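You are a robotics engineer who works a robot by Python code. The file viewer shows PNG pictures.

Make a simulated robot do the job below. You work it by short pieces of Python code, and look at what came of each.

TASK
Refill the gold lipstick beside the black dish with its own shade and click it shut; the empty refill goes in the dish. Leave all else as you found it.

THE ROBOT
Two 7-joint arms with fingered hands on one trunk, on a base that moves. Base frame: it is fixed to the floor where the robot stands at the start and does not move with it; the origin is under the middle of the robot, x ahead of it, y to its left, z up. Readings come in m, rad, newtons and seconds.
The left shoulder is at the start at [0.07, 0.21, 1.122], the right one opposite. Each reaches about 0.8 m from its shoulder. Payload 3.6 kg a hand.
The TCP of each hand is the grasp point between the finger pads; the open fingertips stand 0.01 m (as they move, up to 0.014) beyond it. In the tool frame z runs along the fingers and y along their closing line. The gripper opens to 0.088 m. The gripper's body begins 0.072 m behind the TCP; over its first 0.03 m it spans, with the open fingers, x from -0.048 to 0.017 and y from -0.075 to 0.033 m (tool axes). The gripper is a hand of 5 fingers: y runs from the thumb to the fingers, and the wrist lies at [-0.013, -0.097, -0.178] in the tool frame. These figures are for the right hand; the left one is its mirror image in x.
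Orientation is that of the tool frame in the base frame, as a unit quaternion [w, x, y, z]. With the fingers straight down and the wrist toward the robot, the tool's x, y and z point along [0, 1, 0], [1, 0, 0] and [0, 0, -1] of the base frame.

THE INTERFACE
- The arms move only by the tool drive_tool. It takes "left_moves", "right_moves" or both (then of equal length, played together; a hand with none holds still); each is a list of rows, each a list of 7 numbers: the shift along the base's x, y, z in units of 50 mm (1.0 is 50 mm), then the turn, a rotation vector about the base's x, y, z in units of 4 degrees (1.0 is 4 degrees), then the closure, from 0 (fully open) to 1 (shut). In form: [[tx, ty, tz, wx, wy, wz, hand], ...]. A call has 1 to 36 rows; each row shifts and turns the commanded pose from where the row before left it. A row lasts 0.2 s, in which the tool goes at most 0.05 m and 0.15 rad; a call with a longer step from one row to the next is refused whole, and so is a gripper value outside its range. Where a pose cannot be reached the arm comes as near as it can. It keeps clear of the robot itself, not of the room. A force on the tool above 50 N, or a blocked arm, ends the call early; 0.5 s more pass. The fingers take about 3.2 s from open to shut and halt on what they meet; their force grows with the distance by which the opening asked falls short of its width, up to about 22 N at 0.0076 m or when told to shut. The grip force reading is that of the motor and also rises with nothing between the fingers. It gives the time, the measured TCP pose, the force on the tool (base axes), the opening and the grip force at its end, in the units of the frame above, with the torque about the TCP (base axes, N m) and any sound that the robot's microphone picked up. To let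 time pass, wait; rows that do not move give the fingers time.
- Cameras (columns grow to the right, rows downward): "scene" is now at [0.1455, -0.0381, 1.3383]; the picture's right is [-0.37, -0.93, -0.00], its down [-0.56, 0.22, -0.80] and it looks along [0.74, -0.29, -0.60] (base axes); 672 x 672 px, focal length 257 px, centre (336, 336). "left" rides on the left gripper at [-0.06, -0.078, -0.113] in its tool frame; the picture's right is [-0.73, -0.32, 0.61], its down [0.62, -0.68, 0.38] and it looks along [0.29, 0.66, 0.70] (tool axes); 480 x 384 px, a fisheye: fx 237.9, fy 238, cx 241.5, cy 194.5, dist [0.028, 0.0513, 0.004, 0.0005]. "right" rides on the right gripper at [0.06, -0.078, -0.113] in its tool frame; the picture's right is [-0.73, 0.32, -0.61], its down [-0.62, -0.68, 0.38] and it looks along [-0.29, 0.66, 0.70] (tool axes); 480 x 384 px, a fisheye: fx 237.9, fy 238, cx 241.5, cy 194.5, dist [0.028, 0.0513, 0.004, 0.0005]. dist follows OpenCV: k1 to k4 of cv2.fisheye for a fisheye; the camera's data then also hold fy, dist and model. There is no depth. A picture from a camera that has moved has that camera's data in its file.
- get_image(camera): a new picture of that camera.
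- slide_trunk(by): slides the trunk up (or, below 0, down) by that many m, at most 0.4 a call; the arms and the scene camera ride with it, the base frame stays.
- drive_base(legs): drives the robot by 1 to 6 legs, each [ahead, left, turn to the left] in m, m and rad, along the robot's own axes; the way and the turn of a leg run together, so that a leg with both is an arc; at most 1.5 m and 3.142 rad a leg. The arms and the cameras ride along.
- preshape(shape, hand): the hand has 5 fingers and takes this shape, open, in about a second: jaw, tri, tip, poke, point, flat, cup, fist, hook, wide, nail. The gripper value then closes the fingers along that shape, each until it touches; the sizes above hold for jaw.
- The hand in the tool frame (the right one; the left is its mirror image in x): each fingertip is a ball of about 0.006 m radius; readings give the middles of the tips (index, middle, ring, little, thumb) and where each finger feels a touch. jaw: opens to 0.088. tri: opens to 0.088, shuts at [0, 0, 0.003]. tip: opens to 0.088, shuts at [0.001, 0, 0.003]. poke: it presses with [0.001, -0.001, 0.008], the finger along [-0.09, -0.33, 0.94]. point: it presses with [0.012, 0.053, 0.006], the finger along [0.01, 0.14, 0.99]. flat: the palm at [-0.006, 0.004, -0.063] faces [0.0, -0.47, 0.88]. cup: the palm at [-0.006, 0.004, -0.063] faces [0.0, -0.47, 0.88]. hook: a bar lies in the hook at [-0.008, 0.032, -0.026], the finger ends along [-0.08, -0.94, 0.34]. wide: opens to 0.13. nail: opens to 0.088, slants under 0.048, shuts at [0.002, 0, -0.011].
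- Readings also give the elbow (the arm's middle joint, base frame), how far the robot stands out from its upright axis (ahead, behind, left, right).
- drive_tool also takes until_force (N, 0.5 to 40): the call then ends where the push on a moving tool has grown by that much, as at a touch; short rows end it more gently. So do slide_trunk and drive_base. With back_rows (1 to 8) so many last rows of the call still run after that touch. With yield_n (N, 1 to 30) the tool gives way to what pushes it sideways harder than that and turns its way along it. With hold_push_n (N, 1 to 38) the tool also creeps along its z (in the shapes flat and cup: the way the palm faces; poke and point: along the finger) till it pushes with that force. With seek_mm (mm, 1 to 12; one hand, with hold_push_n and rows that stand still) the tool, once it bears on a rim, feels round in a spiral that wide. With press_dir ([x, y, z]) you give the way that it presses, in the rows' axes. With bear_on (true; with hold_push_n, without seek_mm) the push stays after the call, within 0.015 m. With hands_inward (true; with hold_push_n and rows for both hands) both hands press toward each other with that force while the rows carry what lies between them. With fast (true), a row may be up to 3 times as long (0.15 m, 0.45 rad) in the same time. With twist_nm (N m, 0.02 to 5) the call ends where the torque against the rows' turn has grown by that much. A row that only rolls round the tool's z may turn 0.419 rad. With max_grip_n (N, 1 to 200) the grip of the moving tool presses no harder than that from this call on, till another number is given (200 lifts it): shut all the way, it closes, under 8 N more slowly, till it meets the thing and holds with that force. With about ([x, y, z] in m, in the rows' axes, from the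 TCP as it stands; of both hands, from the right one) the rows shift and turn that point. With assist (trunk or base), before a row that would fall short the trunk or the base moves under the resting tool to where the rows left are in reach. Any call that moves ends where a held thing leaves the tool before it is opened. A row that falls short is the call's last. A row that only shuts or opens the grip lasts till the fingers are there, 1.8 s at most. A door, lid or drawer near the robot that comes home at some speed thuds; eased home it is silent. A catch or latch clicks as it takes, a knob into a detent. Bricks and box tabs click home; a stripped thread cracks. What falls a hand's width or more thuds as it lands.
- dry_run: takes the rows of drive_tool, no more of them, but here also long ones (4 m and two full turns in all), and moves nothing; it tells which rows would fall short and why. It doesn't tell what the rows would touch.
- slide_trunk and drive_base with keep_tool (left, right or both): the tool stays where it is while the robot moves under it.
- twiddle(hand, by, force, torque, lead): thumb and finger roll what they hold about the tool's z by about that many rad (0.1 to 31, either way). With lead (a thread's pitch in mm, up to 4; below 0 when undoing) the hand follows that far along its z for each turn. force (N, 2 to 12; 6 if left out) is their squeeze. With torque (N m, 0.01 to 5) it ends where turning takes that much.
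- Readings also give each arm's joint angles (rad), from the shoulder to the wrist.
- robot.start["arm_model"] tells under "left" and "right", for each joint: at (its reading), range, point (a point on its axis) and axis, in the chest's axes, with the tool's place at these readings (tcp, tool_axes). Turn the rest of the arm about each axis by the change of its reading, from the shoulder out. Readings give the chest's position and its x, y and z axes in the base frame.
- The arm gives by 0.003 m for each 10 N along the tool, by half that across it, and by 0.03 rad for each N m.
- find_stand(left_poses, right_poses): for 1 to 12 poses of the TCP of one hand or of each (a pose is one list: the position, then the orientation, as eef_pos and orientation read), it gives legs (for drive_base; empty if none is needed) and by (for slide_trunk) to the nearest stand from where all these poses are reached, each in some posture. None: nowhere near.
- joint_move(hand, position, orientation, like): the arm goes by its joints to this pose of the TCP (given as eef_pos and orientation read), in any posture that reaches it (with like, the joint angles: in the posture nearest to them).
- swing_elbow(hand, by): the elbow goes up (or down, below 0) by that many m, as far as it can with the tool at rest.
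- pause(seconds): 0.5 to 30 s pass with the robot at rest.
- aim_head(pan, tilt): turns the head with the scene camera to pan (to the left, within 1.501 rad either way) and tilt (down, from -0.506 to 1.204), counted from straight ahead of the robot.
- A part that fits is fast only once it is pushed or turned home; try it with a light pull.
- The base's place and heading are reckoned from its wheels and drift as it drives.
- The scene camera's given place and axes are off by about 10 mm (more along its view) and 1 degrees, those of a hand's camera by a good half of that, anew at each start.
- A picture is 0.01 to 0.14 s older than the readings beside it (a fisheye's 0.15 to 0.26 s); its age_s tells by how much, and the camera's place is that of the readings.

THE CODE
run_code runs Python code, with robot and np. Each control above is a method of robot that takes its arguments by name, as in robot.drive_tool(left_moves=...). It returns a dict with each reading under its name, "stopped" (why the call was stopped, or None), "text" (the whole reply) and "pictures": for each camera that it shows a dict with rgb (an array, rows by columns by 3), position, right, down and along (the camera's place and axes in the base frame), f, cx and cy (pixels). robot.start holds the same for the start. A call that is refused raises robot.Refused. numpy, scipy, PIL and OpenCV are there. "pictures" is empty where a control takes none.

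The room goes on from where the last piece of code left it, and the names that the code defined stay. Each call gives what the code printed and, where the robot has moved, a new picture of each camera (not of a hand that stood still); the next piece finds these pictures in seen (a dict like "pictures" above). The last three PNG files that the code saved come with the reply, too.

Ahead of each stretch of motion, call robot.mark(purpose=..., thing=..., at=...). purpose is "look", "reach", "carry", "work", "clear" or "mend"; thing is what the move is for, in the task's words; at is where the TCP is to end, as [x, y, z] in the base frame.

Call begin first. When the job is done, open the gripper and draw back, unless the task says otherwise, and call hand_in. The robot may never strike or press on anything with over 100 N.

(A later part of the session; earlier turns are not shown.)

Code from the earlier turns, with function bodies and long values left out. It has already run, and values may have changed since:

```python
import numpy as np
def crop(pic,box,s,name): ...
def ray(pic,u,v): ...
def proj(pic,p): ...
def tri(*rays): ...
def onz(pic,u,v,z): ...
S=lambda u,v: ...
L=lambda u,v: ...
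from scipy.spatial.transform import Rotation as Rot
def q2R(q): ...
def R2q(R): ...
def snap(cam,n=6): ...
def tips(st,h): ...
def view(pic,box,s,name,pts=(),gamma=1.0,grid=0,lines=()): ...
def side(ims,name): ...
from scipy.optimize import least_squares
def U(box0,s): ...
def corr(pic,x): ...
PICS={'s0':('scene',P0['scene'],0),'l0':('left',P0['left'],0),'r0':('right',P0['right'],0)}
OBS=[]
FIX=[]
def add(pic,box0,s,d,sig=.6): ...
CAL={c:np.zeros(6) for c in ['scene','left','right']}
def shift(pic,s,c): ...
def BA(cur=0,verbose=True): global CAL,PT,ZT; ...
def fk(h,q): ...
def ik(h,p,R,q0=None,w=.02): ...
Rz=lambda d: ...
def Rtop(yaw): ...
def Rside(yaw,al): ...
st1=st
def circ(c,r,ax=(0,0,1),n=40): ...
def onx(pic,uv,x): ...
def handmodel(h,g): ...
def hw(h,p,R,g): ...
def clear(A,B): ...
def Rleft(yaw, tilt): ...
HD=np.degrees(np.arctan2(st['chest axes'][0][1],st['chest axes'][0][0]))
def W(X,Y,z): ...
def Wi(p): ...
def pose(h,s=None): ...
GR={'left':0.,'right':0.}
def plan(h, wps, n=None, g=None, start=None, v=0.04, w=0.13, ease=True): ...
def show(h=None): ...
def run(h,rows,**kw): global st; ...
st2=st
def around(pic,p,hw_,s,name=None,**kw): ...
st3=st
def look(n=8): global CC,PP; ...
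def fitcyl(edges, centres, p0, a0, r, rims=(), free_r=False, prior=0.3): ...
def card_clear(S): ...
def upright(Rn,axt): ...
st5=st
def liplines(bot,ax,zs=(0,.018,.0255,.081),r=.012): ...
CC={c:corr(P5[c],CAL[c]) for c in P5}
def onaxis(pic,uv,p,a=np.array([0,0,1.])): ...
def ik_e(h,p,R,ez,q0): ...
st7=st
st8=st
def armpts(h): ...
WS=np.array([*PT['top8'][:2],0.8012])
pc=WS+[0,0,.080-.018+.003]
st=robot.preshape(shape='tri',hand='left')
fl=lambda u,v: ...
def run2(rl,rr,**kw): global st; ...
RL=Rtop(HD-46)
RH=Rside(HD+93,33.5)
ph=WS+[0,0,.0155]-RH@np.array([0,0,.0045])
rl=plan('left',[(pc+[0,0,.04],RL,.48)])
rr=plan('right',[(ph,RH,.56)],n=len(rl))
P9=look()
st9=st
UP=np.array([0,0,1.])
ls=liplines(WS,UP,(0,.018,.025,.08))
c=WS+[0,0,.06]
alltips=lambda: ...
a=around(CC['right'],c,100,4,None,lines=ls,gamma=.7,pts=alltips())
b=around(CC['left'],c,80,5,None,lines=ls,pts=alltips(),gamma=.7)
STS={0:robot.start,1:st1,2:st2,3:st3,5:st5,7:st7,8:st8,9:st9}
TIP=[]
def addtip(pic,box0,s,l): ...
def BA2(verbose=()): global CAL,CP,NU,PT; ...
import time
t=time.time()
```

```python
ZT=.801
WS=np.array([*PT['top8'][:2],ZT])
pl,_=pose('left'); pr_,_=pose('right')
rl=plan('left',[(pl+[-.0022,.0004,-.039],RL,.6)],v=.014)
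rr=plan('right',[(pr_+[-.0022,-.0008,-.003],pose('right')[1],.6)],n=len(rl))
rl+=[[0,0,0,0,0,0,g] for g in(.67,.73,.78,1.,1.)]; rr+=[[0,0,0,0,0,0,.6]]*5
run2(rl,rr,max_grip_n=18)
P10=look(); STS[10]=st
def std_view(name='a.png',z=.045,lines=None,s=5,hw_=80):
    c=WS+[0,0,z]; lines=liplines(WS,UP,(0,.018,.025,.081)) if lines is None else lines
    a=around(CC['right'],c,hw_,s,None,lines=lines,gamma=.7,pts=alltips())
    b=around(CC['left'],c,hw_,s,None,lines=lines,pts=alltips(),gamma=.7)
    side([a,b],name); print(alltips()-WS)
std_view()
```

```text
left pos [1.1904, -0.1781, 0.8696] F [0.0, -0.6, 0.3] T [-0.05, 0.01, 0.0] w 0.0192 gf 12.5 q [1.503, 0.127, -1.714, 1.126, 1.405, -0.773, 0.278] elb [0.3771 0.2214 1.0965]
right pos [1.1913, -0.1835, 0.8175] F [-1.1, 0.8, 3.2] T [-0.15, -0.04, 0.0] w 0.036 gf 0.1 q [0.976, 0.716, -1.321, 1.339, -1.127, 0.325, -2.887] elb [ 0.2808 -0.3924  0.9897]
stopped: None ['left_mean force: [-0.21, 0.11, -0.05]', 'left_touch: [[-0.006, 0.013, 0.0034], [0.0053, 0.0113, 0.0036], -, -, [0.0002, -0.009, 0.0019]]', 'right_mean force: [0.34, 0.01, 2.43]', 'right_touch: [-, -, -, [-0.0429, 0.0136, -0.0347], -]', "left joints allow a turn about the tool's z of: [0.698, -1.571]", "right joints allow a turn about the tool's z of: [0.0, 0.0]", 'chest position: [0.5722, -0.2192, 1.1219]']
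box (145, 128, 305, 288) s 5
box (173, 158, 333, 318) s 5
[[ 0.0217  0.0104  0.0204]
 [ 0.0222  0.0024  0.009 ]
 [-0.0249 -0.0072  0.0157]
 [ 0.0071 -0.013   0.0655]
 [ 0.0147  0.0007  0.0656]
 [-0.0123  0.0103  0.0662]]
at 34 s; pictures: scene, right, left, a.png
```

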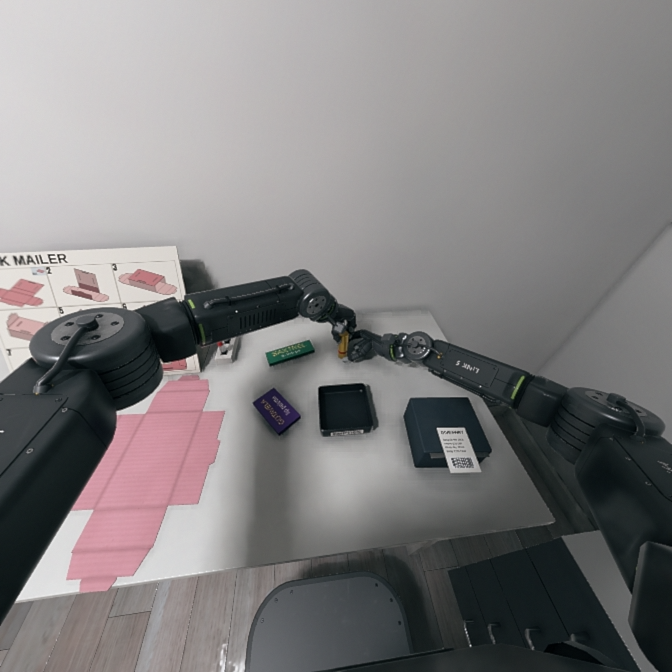

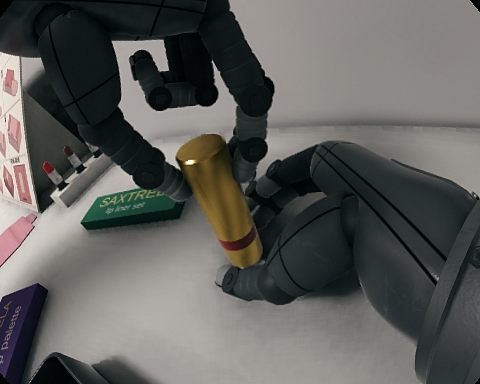

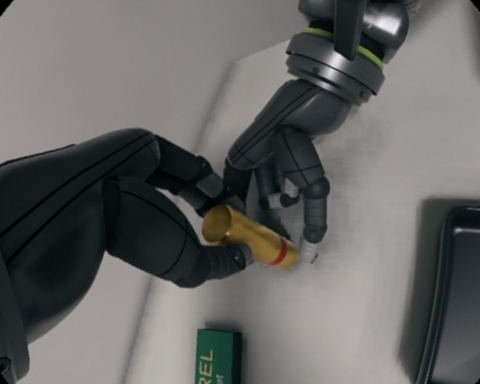

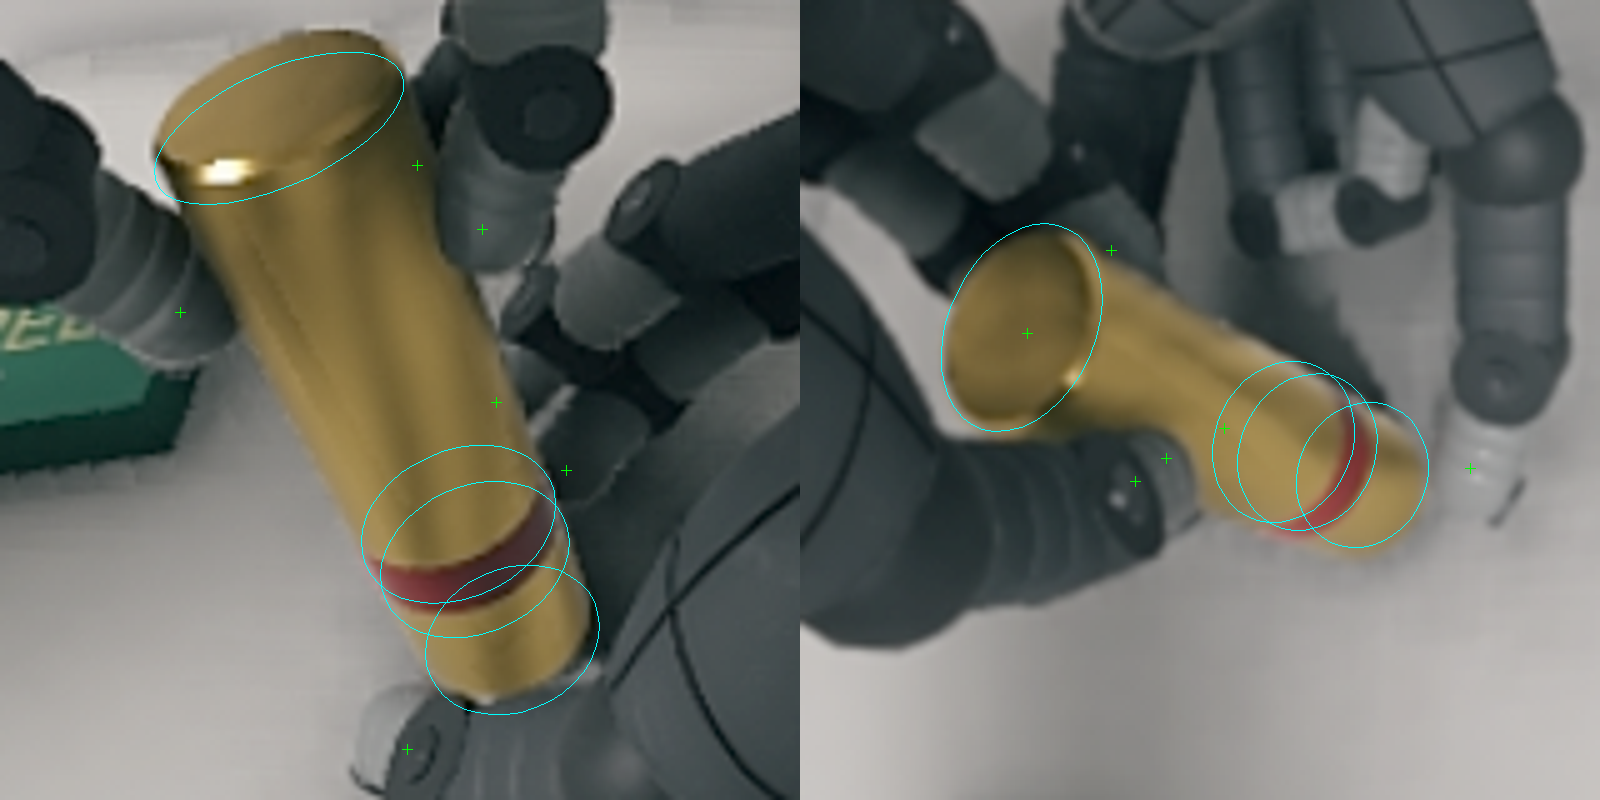

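```python
fr=U((145,128),5); fl=lambda u,v:U((173,158),5)(u-800,v)
R_,L_=CC['right'],CC['left']
top,ax,rr=fitcyl([(R_,fr(172,195)),(R_,fr(280,402)),(R_,fr(350,525)),(R_,fr(410,85)),(R_,fr(487,310)),(R_,fr(583,575)),(L_,fl(1130,268)),(L_,fl(1250,330)),(L_,fl(1380,402)),(L_,fl(1215,508)),(L_,fl(1260,528))],
  [(R_,fr(278,110),0),(L_,fl(1020,330),0)],WS+[0,0,.081],[0,0,1],.012,rims=[(R_,fr(440,568),-.055,None),(R_,fr(510,540),-.055,None),(L_,fl(1340,460),-.055,None),(L_,fl(1428,470),-.081,None),(R_,fr(560,677),-.081,None)],free_r=True)
p,R=pose('right'); c=top-ax*.066; print(c-WS, R.T@(c-p))
yv=R[:,1]; av=np.cross(UP,yv); print([( (t-c)@yv,(t-c)@av) for t in tips(st,'right')[[0,1,4]]])
print(st['right_fingertips'],st['left_fingertips'])
p,R=pose('left'); print(R.T@(top-p),R.T@ax)
```

```text
p [ 1.1922 -0.1812  0.8831] axis [-0.0042 -0.0093  0.9999] tilt 0.6 r 0.0118 sd [0.0002 0.0002 0.0002 0.0034 0.0039 0.0001] 
 res [-0.3 -0.  -0.5  0.6 -0.2 -0.1  0.   1.2  1.6 -0.2  1.1 -0.6 -0.2 -2.5
 -1.6  3.3  2.5 -0.8 -2.   0.3]
[0.0008 0.0007 0.0161] [0.001  0.0019 0.0023]
[(np.float64(0.02268837876189691), np.float64(0.004008402359095501)), (np.float64(0.021088378761896932), np.float64(-0.0038394936946176766)), (np.float64(-0.026911621238103076), np.float64(-0.0011828714489282679))]
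[[0.0068, 0.0246, 0.0033], [-0.007, 0.023, 0.003], [-0.0207, -0.0062, -0.0459], [-0.0299, -0.0064, -0.0519], [0.0001, -0.025, 0.0015]] [[-0.0086, 0.0162, 0.0031], [0.007, 0.0146, 0.003], [0.0202, -0.0048, -0.0531], [0.0306, -0.0059, -0.0583], [-0.0004, -0.0131, 0.0024]]
[-0.0015  0.0033 -0.0135] [-0.0101  0.0018 -0.9999]
at 34 s; pictures: none, as the robot has not moved
```

```python
d=(yv*.002+[0,0,.0005])/.05
robot.mark(purpose='reach',thing='base of the gold lipstick',at=[float(a) for a in pose('right')[0]+d*.05])
rows=[[*map(float,d),0,0,0,.66]]+[[0,0,0,0,0,0,g] for g in(.72,.78,1.,1.,1.)]
run('right',rows,max_grip_n=17)
P11=look(); STS[11]=st
std_view()
def tch(h):
    import re
    l=[x for x in st['text'].split('\n') if x.startswith(h+'_touch')]
    return eval(re.sub(r'(?<=[\[ ])-(?=[,\]])','None',l[0].split(': ',1)[1])) if l else [None]*5
p,R=pose('right')
for i in(0,1,4):
    if tch('right')[i]:
        n=R@(np.array(tch('right')[i])-st['right_fingertips'][i]); print(i,n@yv,n@av,n[2])
print(st['right_fingertips'])
```

```text
right pos [1.1929, -0.1848, 0.8164] F [0.5, -1.2, 0.6] T [-0.03, 0.01, -0.01] w 0.0196 gf 12.2 q [0.972, 0.71, -1.311, 1.328, -1.119, 0.332, -2.897] elb [ 0.2791 -0.3887  0.9865]
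stopped: None ['left_mean force: [0.81, 0.25, 1.38]', 'left_touch: [[-0.0069, 0.0132, 0.0032], [0.0051, 0.012, 0.0048], -, -, [-0.0002, -0.0083, 0.0018]]', 'right_mean force: [-0.43, -0.75, 1.1]', 'right_touch: [[0.0061, 0.0125, 0.0028], [-0.0049, 0.0119, 0.0048], -, -, [0.0011, -0.0106, 0.002]]', "right joints allow a turn about the tool's z of: [0.0, 0.0]", 'chest position: [0.5726, -0.2196, 1.1219]']
box (141, 130, 301, 290) s 5
box (173, 159, 333, 319) s 5
[[ 0.0146  0.0071  0.0186]
 [ 0.0155 -0.001   0.008 ]
 [-0.0121 -0.0061  0.0157]
 [ 0.0074 -0.0132  0.0656]
 [ 0.0155  0.0015  0.0661]
 [-0.012   0.0101  0.0663]]
0 -0.003102948234267244 -0.001213818816063664 0.00032681525376965887
1 -0.002590377792665889 0.002553935353090489 0.0006123220133632431
4 0.0029036935663777574 0.0015203279179002301 -0.0004066516320190014
[[0.0065, 0.0156, 0.004], [-0.0068, 0.0145, 0.003], [-0.0214, -0.0048, -0.0537], [-0.0299, -0.0052, -0.0589], [0.0006, -0.0135, 0.0005]]
at 36 s; pictures: scene, right, a.png
```

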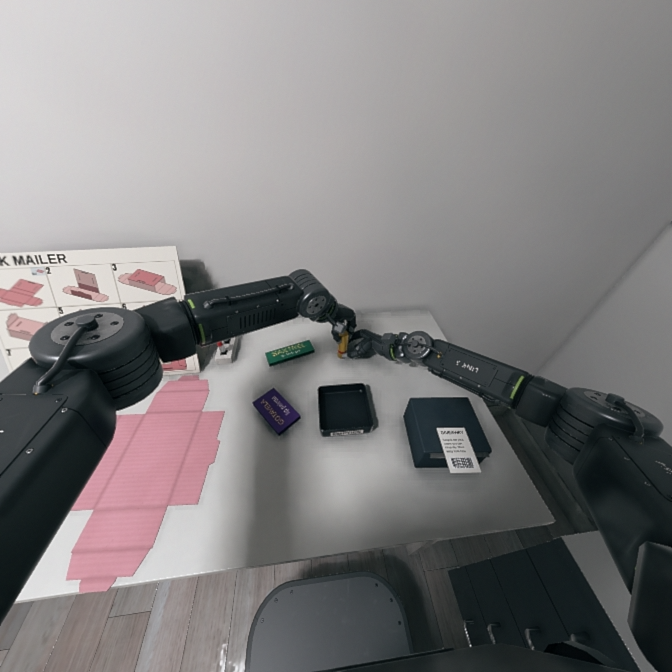

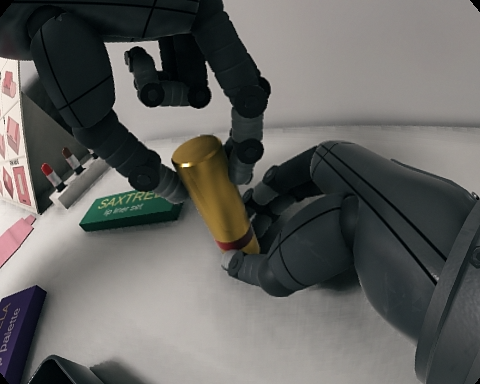

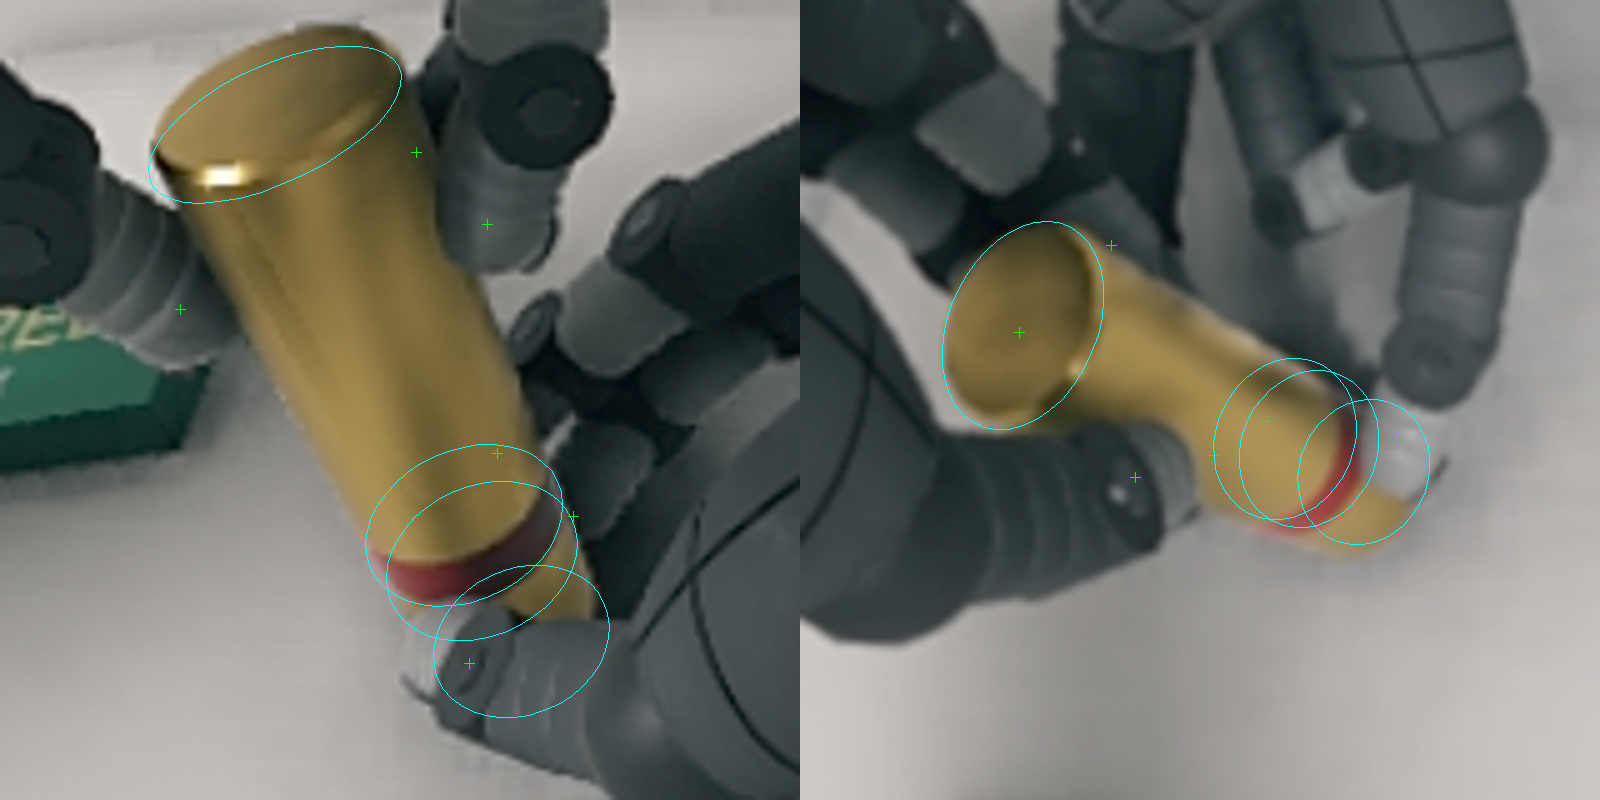

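```python
CAPPOSE=pose('left')
robot.mark(purpose='work',thing='cap of the gold lipstick',at=[float(a) for a in CAPPOSE[0]+[0,0,.05]])
run('left',[[0,0,.04,0,0,0,1.]]*6,until_force=13)
P12=look(); STS[12]=st; show('right')
std_view()
```

```text
left pos [1.1906, -0.1785, 0.8801] F [-0.1, -0.6, -0.1] T [-0.01, 0.04, -0.01] w 0.0198 gf 12.9 q [1.518, 0.131, -1.702, 1.133, 1.414, -0.792, 0.276] elb [0.3746 0.2229 1.0999]
stopped: None ['left_touch: [[-0.0046, 0.0138, 0.0037], [0.0062, 0.012, 0.0031], -, -, [0.0007, -0.0103, 0.0018]]', 'right_touch: [[0.0061, 0.0131, 0.0021], [-0.0048, 0.0128, 0.0067], -, -, [0.0022, -0.0099, 0.0035]]', "left joints allow a turn about the tool's z of: [0.698, -1.571]", 'chest position: [0.5727, -0.2195, 1.1219]', 'heard: pop']
right pos [1.1927, -0.1835, 0.8169] F [-0.8, 1.0, 0.7] T [-0.02, 0.0, 0.02] w 0.0197 gf 12.2 q [0.972, 0.709, -1.312, 1.328, -1.121, 0.332, -2.896] elb [ 0.2791 -0.3862  0.9872]
stopped: None ['left_touch: [[-0.0046, 0.0138, 0.0037], [0.0062, 0.012, 0.0031], -, -, [0.0007, -0.0103, 0.0018]]', 'right_touch: [[0.0061, 0.0131, 0.0021], [-0.0048, 0.0128, 0.0067], -, -, [0.0022, -0.0099, 0.0035]]', "left joints allow a turn about the tool's z of: [0.698, -1.571]", 'chest position: [0.5727, -0.2195, 1.1219]', 'heard: pop']
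box (141, 131, 301, 291) s 5
box (182, 162, 342, 322) s 5
[[ 0.0145  0.0074  0.0205]
 [ 0.0153  0.0003  0.0085]
 [-0.0127 -0.0034  0.0163]
 [ 0.0074 -0.0128  0.0758]
 [ 0.0149  0.0006  0.0766]
 [-0.0121  0.0099  0.0767]]
at 37 s; pictures: scene, left, a.png
```

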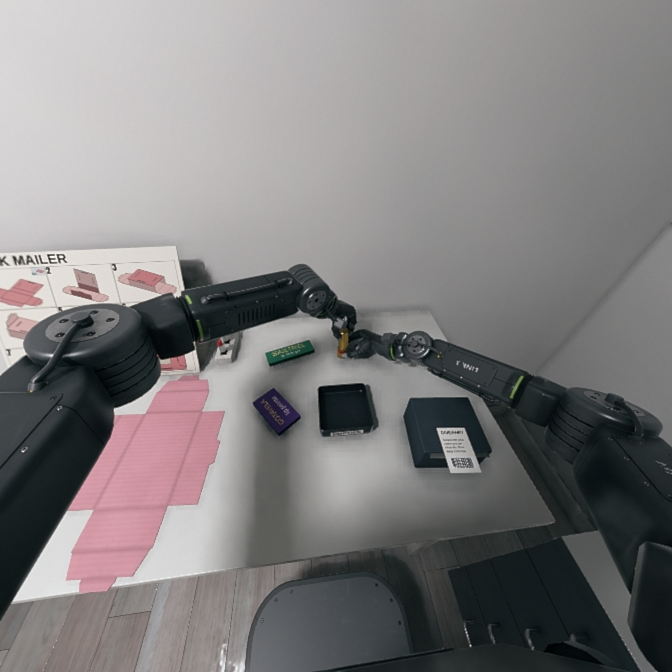

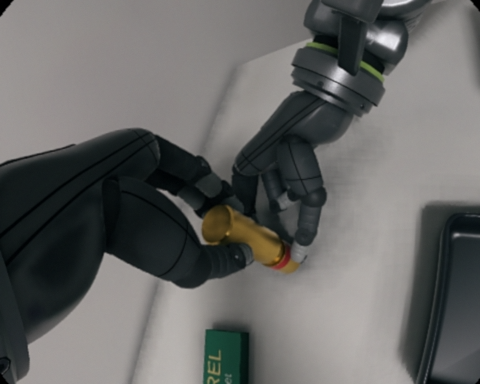

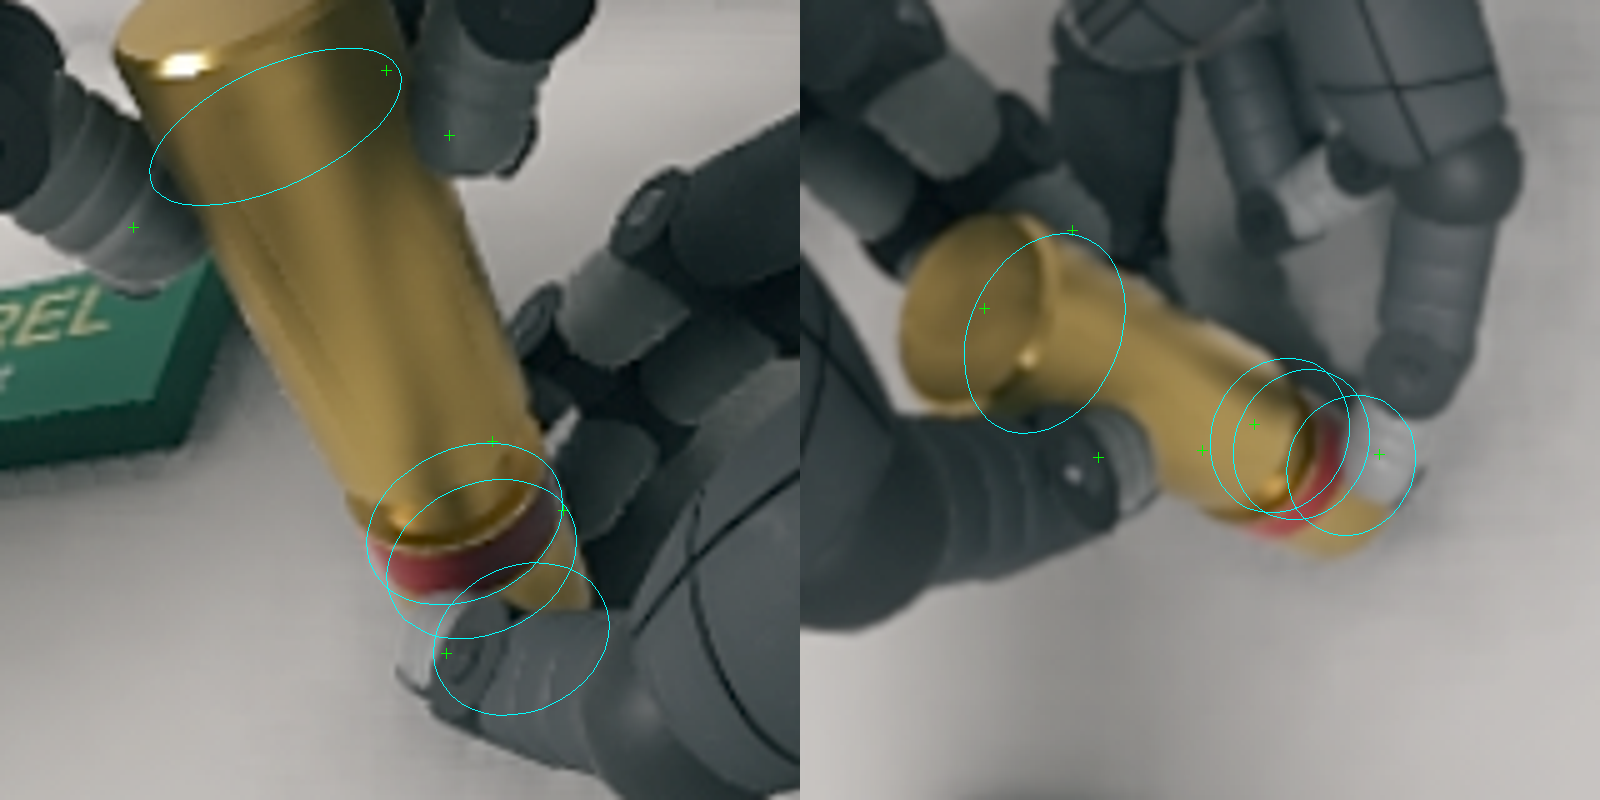

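```python
p,R=pose('left')
CS=W(0.56,0.03,ZT)
robot.mark(purpose='carry',thing='cap of the gold lipstick',at=[float(a) for a in CS+[0,0,.04]])
rows=plan('left',[(p+[0,0,.042],RL),((p+CS)/2*[1,1,0]+[0,0,p[2]+.045],RL),(CS+[0,0,.075],RL),(CS+[0,0,.048],RL)],v=.024)
t=robot.dry_run(left_moves=rows)['text']; assert t.startswith('every row'),t
run('left',rows)
P13=look(); STS[13]=st; show('right')
around(CC['right'],WS+[0,0,.035],60,9,'a.png',gamma=.7)
p,R=pose('left')
side([around(CC['left'],p-[0,0,.015],70,6,None,gamma=.7,lines=liplines(p-[0,0,.04],UP,(0,.054))),around(CC['right'],p-[0,0,.015],60,7,None,gamma=.7,lines=liplines(p-[0,0,.04],UP,(0,.054)))],'b.png')
around(CC['scene'],WS+[0,0,.035],25,16,'c.png',gamma=.7)
```

```text
left pos [1.1125, -0.077, 0.8487] F [0.3, -0.3, 0.5] T [0.0, -0.01, 0.01] w 0.0189 gf 18.0 q [1.497, 0.552, -1.77, 1.632, 1.23, -0.728, 0.429] elb [0.3427 0.347  1.0963]
stopped: None ['left_touch: [[-0.0057, 0.0132, 0.0033], [0.0056, 0.0118, 0.0024], -, -, [0.0009, -0.0093, 0.0016]]', 'right_touch: [[0.007, 0.0132, 0.0013], [-0.0054, 0.0122, 0.0061], -, -, [0.0017, -0.0097, 0.0038]]', "left joints allow a turn about the tool's z of: [1.396, -2.269]", 'chest position: [0.5725, -0.2199, 1.1245]']
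right pos [1.1936, -0.183, 0.8168] F [-0.9, 0.1, 0.7] T [-0.01, -0.02, 0.0] w 0.02 gf 12.2 q [0.965, 0.705, -1.306, 1.319, -1.115, 0.335, -2.908] elb [ 0.278  -0.3871  0.9872]
stopped: None ['left_touch: [[-0.0057, 0.0132, 0.0033], [0.0056, 0.0118, 0.0024], -, -, [0.0009, -0.0093, 0.0016]]', 'right_touch: [[0.007, 0.0132, 0.0013], [-0.0054, 0.0122, 0.0061], -, -, [0.0017, -0.0097, 0.0038]]', "left joints allow a turn about the tool's z of: [1.396, -2.269]", 'chest position: [0.5725, -0.2199, 1.1245]']
box (168, 163, 288, 283) s 9
box (176, 171, 316, 311) s 6
box (9, 198, 129, 318) s 7
box (317, 322, 367, 372) s 16
at 40 s; pictures: scene, left, a.png, b.png, c.png
```

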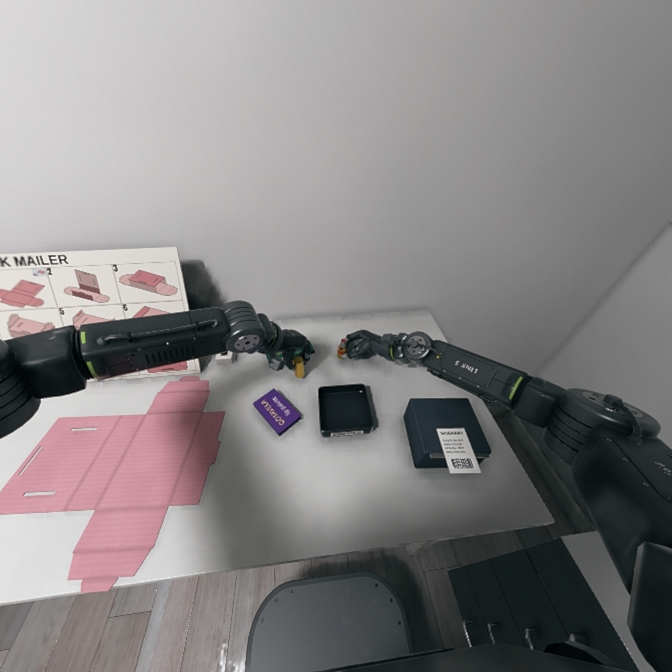

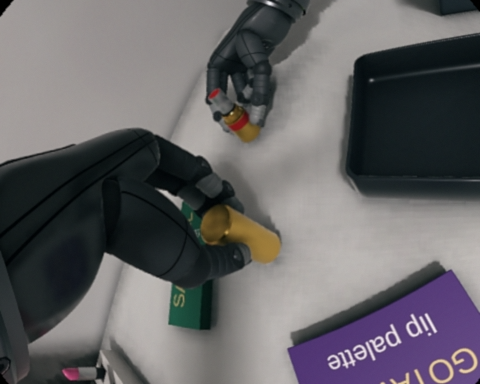

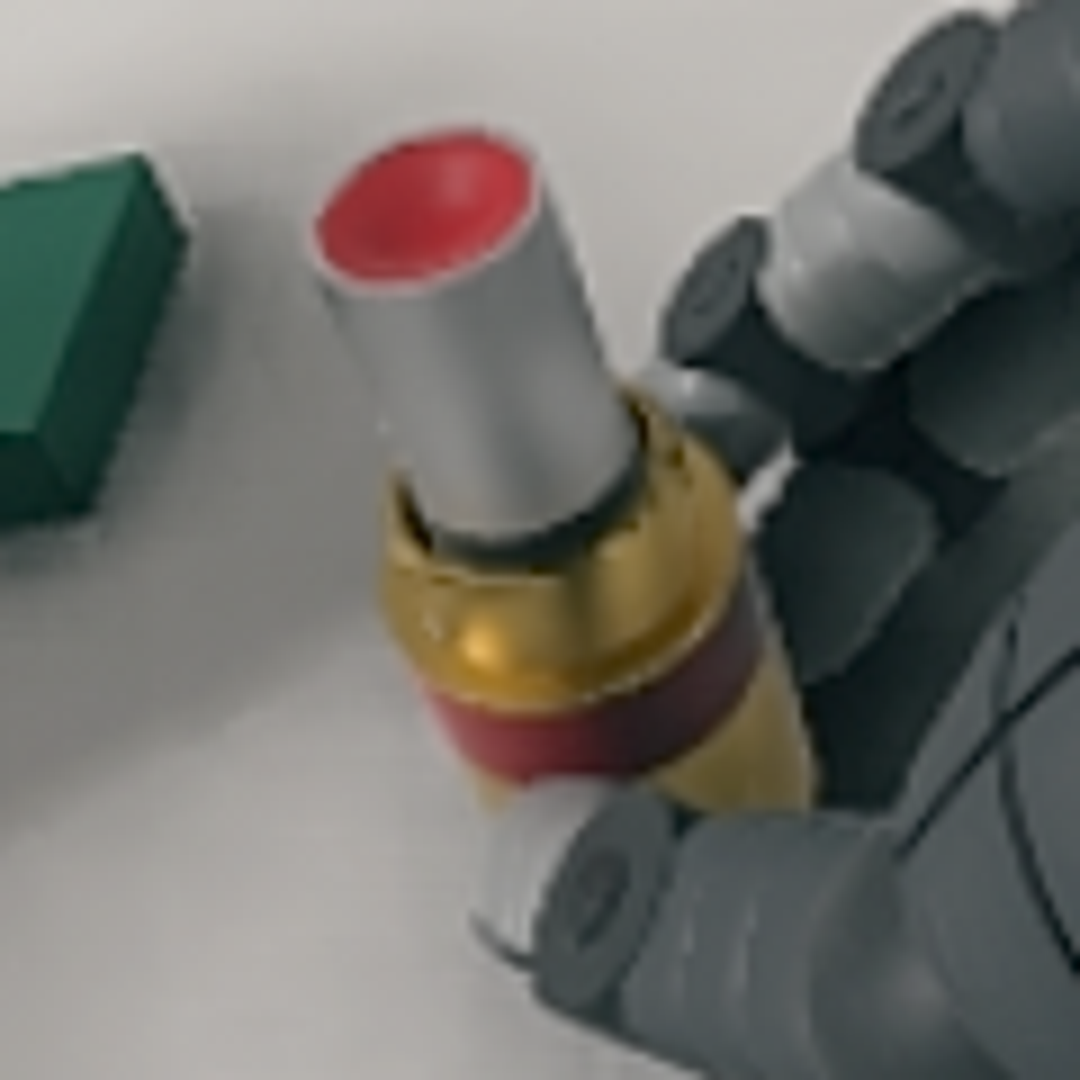

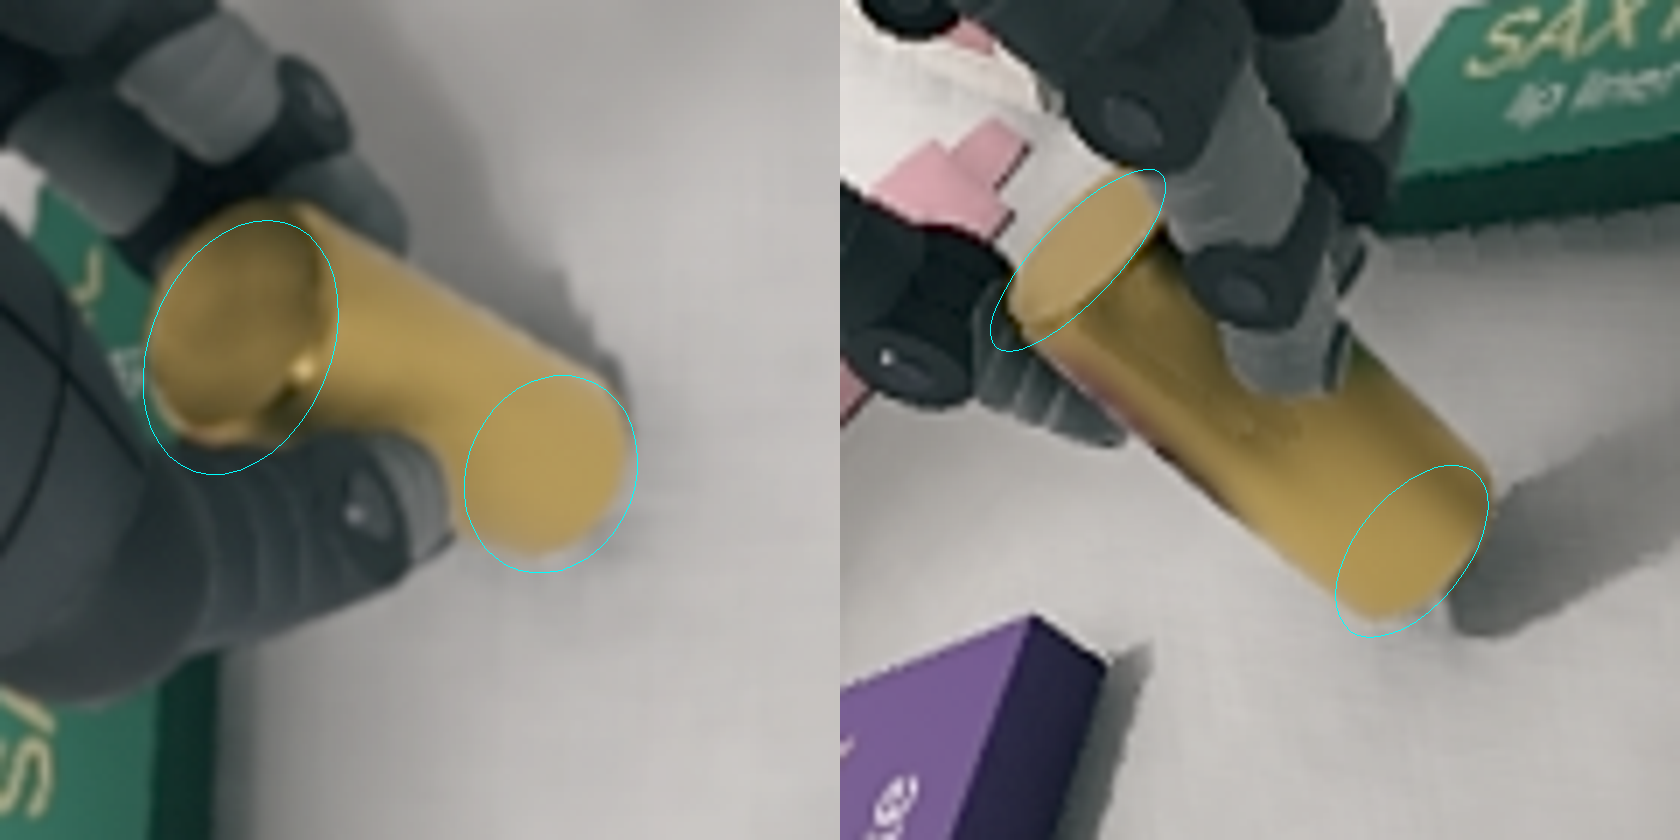

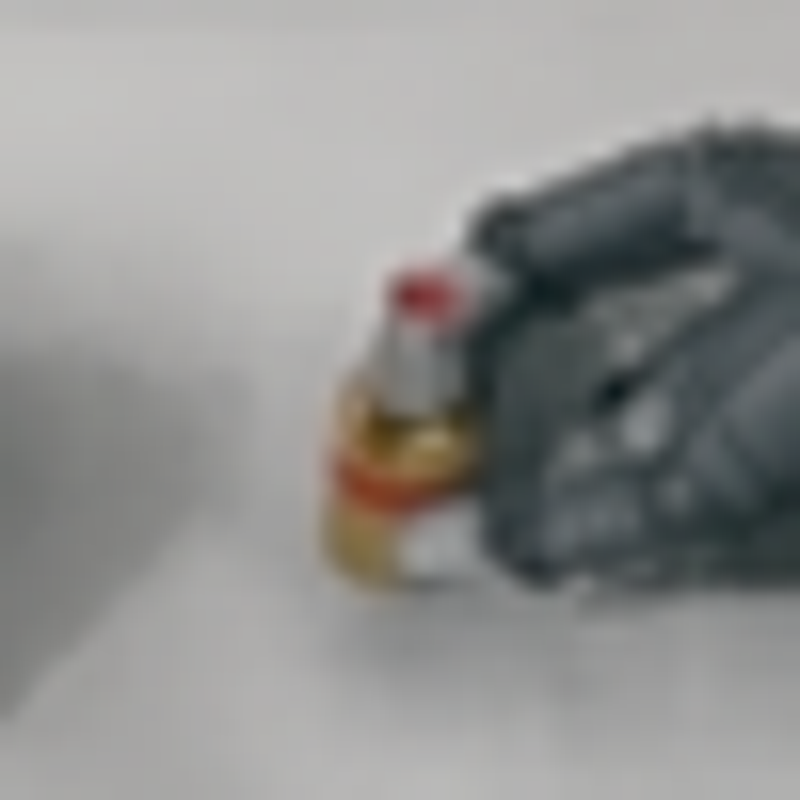

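```python
C13=CC
a=around(C13['left'],WS+[0,0,.03],36,14,'c.png',gamma=.7)
run('left',[[0,0,-.04,0,0,0,1.]]*2+[[0,0,-.025,0,0,0,1.]]*9,until_force=2.5)
CAPDOWN=pose('left')
assert st['stopped']
robot.mark(purpose='clear',thing='cap of the gold lipstick',at=[float(a) for a in CAPDOWN[0]+[0,0,.04]])
run('left',[[0,0,0,0,0,0,g] for g in (.85,.78,.7,.6,.52)])
P14=look(); STS[14]=st; show('right')
view(CC['right'],(168,163,288,283),9,'a.png',gamma=.7)
p,R=pose('left')
side([around(CC['left'],p-[0,0,.015],70,6,None,gamma=.7,lines=liplines(p-[0,0,.04],UP,(0,.054))),around(CC['right'],p-[0,0,.015],60,7,None,gamma=.7,lines=liplines(p-[0,0,.04],UP,(0,.054)))],'b.png')
```

```text
box (199, 74, 271, 146) s 14
left pos [1.113, -0.0783, 0.839] F [0.5, 0.6, 0.2] T [0.04, -0.02, 0.02] w 0.0179 gf 14.4 q [1.477, 0.541, -1.773, 1.614, 1.211, -0.716, 0.431] elb [0.3429 0.3457 1.0916]
stopped: stopped in row 10 (left hand): the force on the tool changed by as much as was asked; the commanded pose now lies on the row's line, as far along as the tool got ['left_touch: [[-0.0057, 0.0132, 0.0032], [0.0054, 0.0127, 0.0031], -, -, [-0.0001, -0.0101, 0.0011]]', 'right_touch: [[0.007, 0.0128, 0.0019], [-0.0047, 0.0122, 0.0058], -, -, [0.0018, -0.0097, 0.0025]]', "left joints allow a turn about the tool's z of: [1.396, -2.269]", 'chest position: [0.5724, -0.2199, 1.1245]', "stopped in row 10 (left hand): the force on the tool changed by as much as was asked; the commanded pose now lies on the row's line, as far along as the tool got"]
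left pos [1.1133, -0.0786, 0.8385] F [-0.5, -0.2, -0.8] T [0.0, 0.0, 0.01] w 0.0413 gf 0.0 q [1.475, 0.543, -1.773, 1.614, 1.213, -0.714, 0.429] elb [0.3429 0.3457 1.0916]
stopped: None ['left_mean force: [-0.07, 0.06, 0.19]', 'right_mean force: [-0.13, 0.06, 0.45]', 'right_touch: [[0.0062, 0.0128, 0.0026], [-0.005, 0.0117, 0.0059], -, -, [0.0004, -0.0099, 0.003]]', "left joints allow a turn about the tool's z of: [1.396, -2.269]", 'chest position: [0.5725, -0.2199, 1.1245]']
right pos [1.1936, -0.183, 0.8169] F [-0.4, -0.7, 0.2] T [0.04, 0.03, -0.01] w 0.0199 gf 11.8 q [0.965, 0.705, -1.306, 1.319, -1.115, 0.335, -2.908] elb [ 0.278  -0.3871  0.9872]
stopped: None ['left_mean force: [-0.07, 0.06, 0.19]', 'right_mean force: [-0.13, 0.06, 0.45]', 'right_touch: [[0.0062, 0.0128, 0.0026], [-0.005, 0.0117, 0.0059], -, -, [0.0004, -0.0099, 0.003]]', "left joints allow a turn about the tool's z of: [1.396, -2.269]", 'chest position: [0.5725, -0.2199, 1.1245]']
box (175, 172, 315, 312) s 6
box (19, 206, 139, 326) s 7
at 45 s; pictures: scene, left, c.png, a.png, b.png
```

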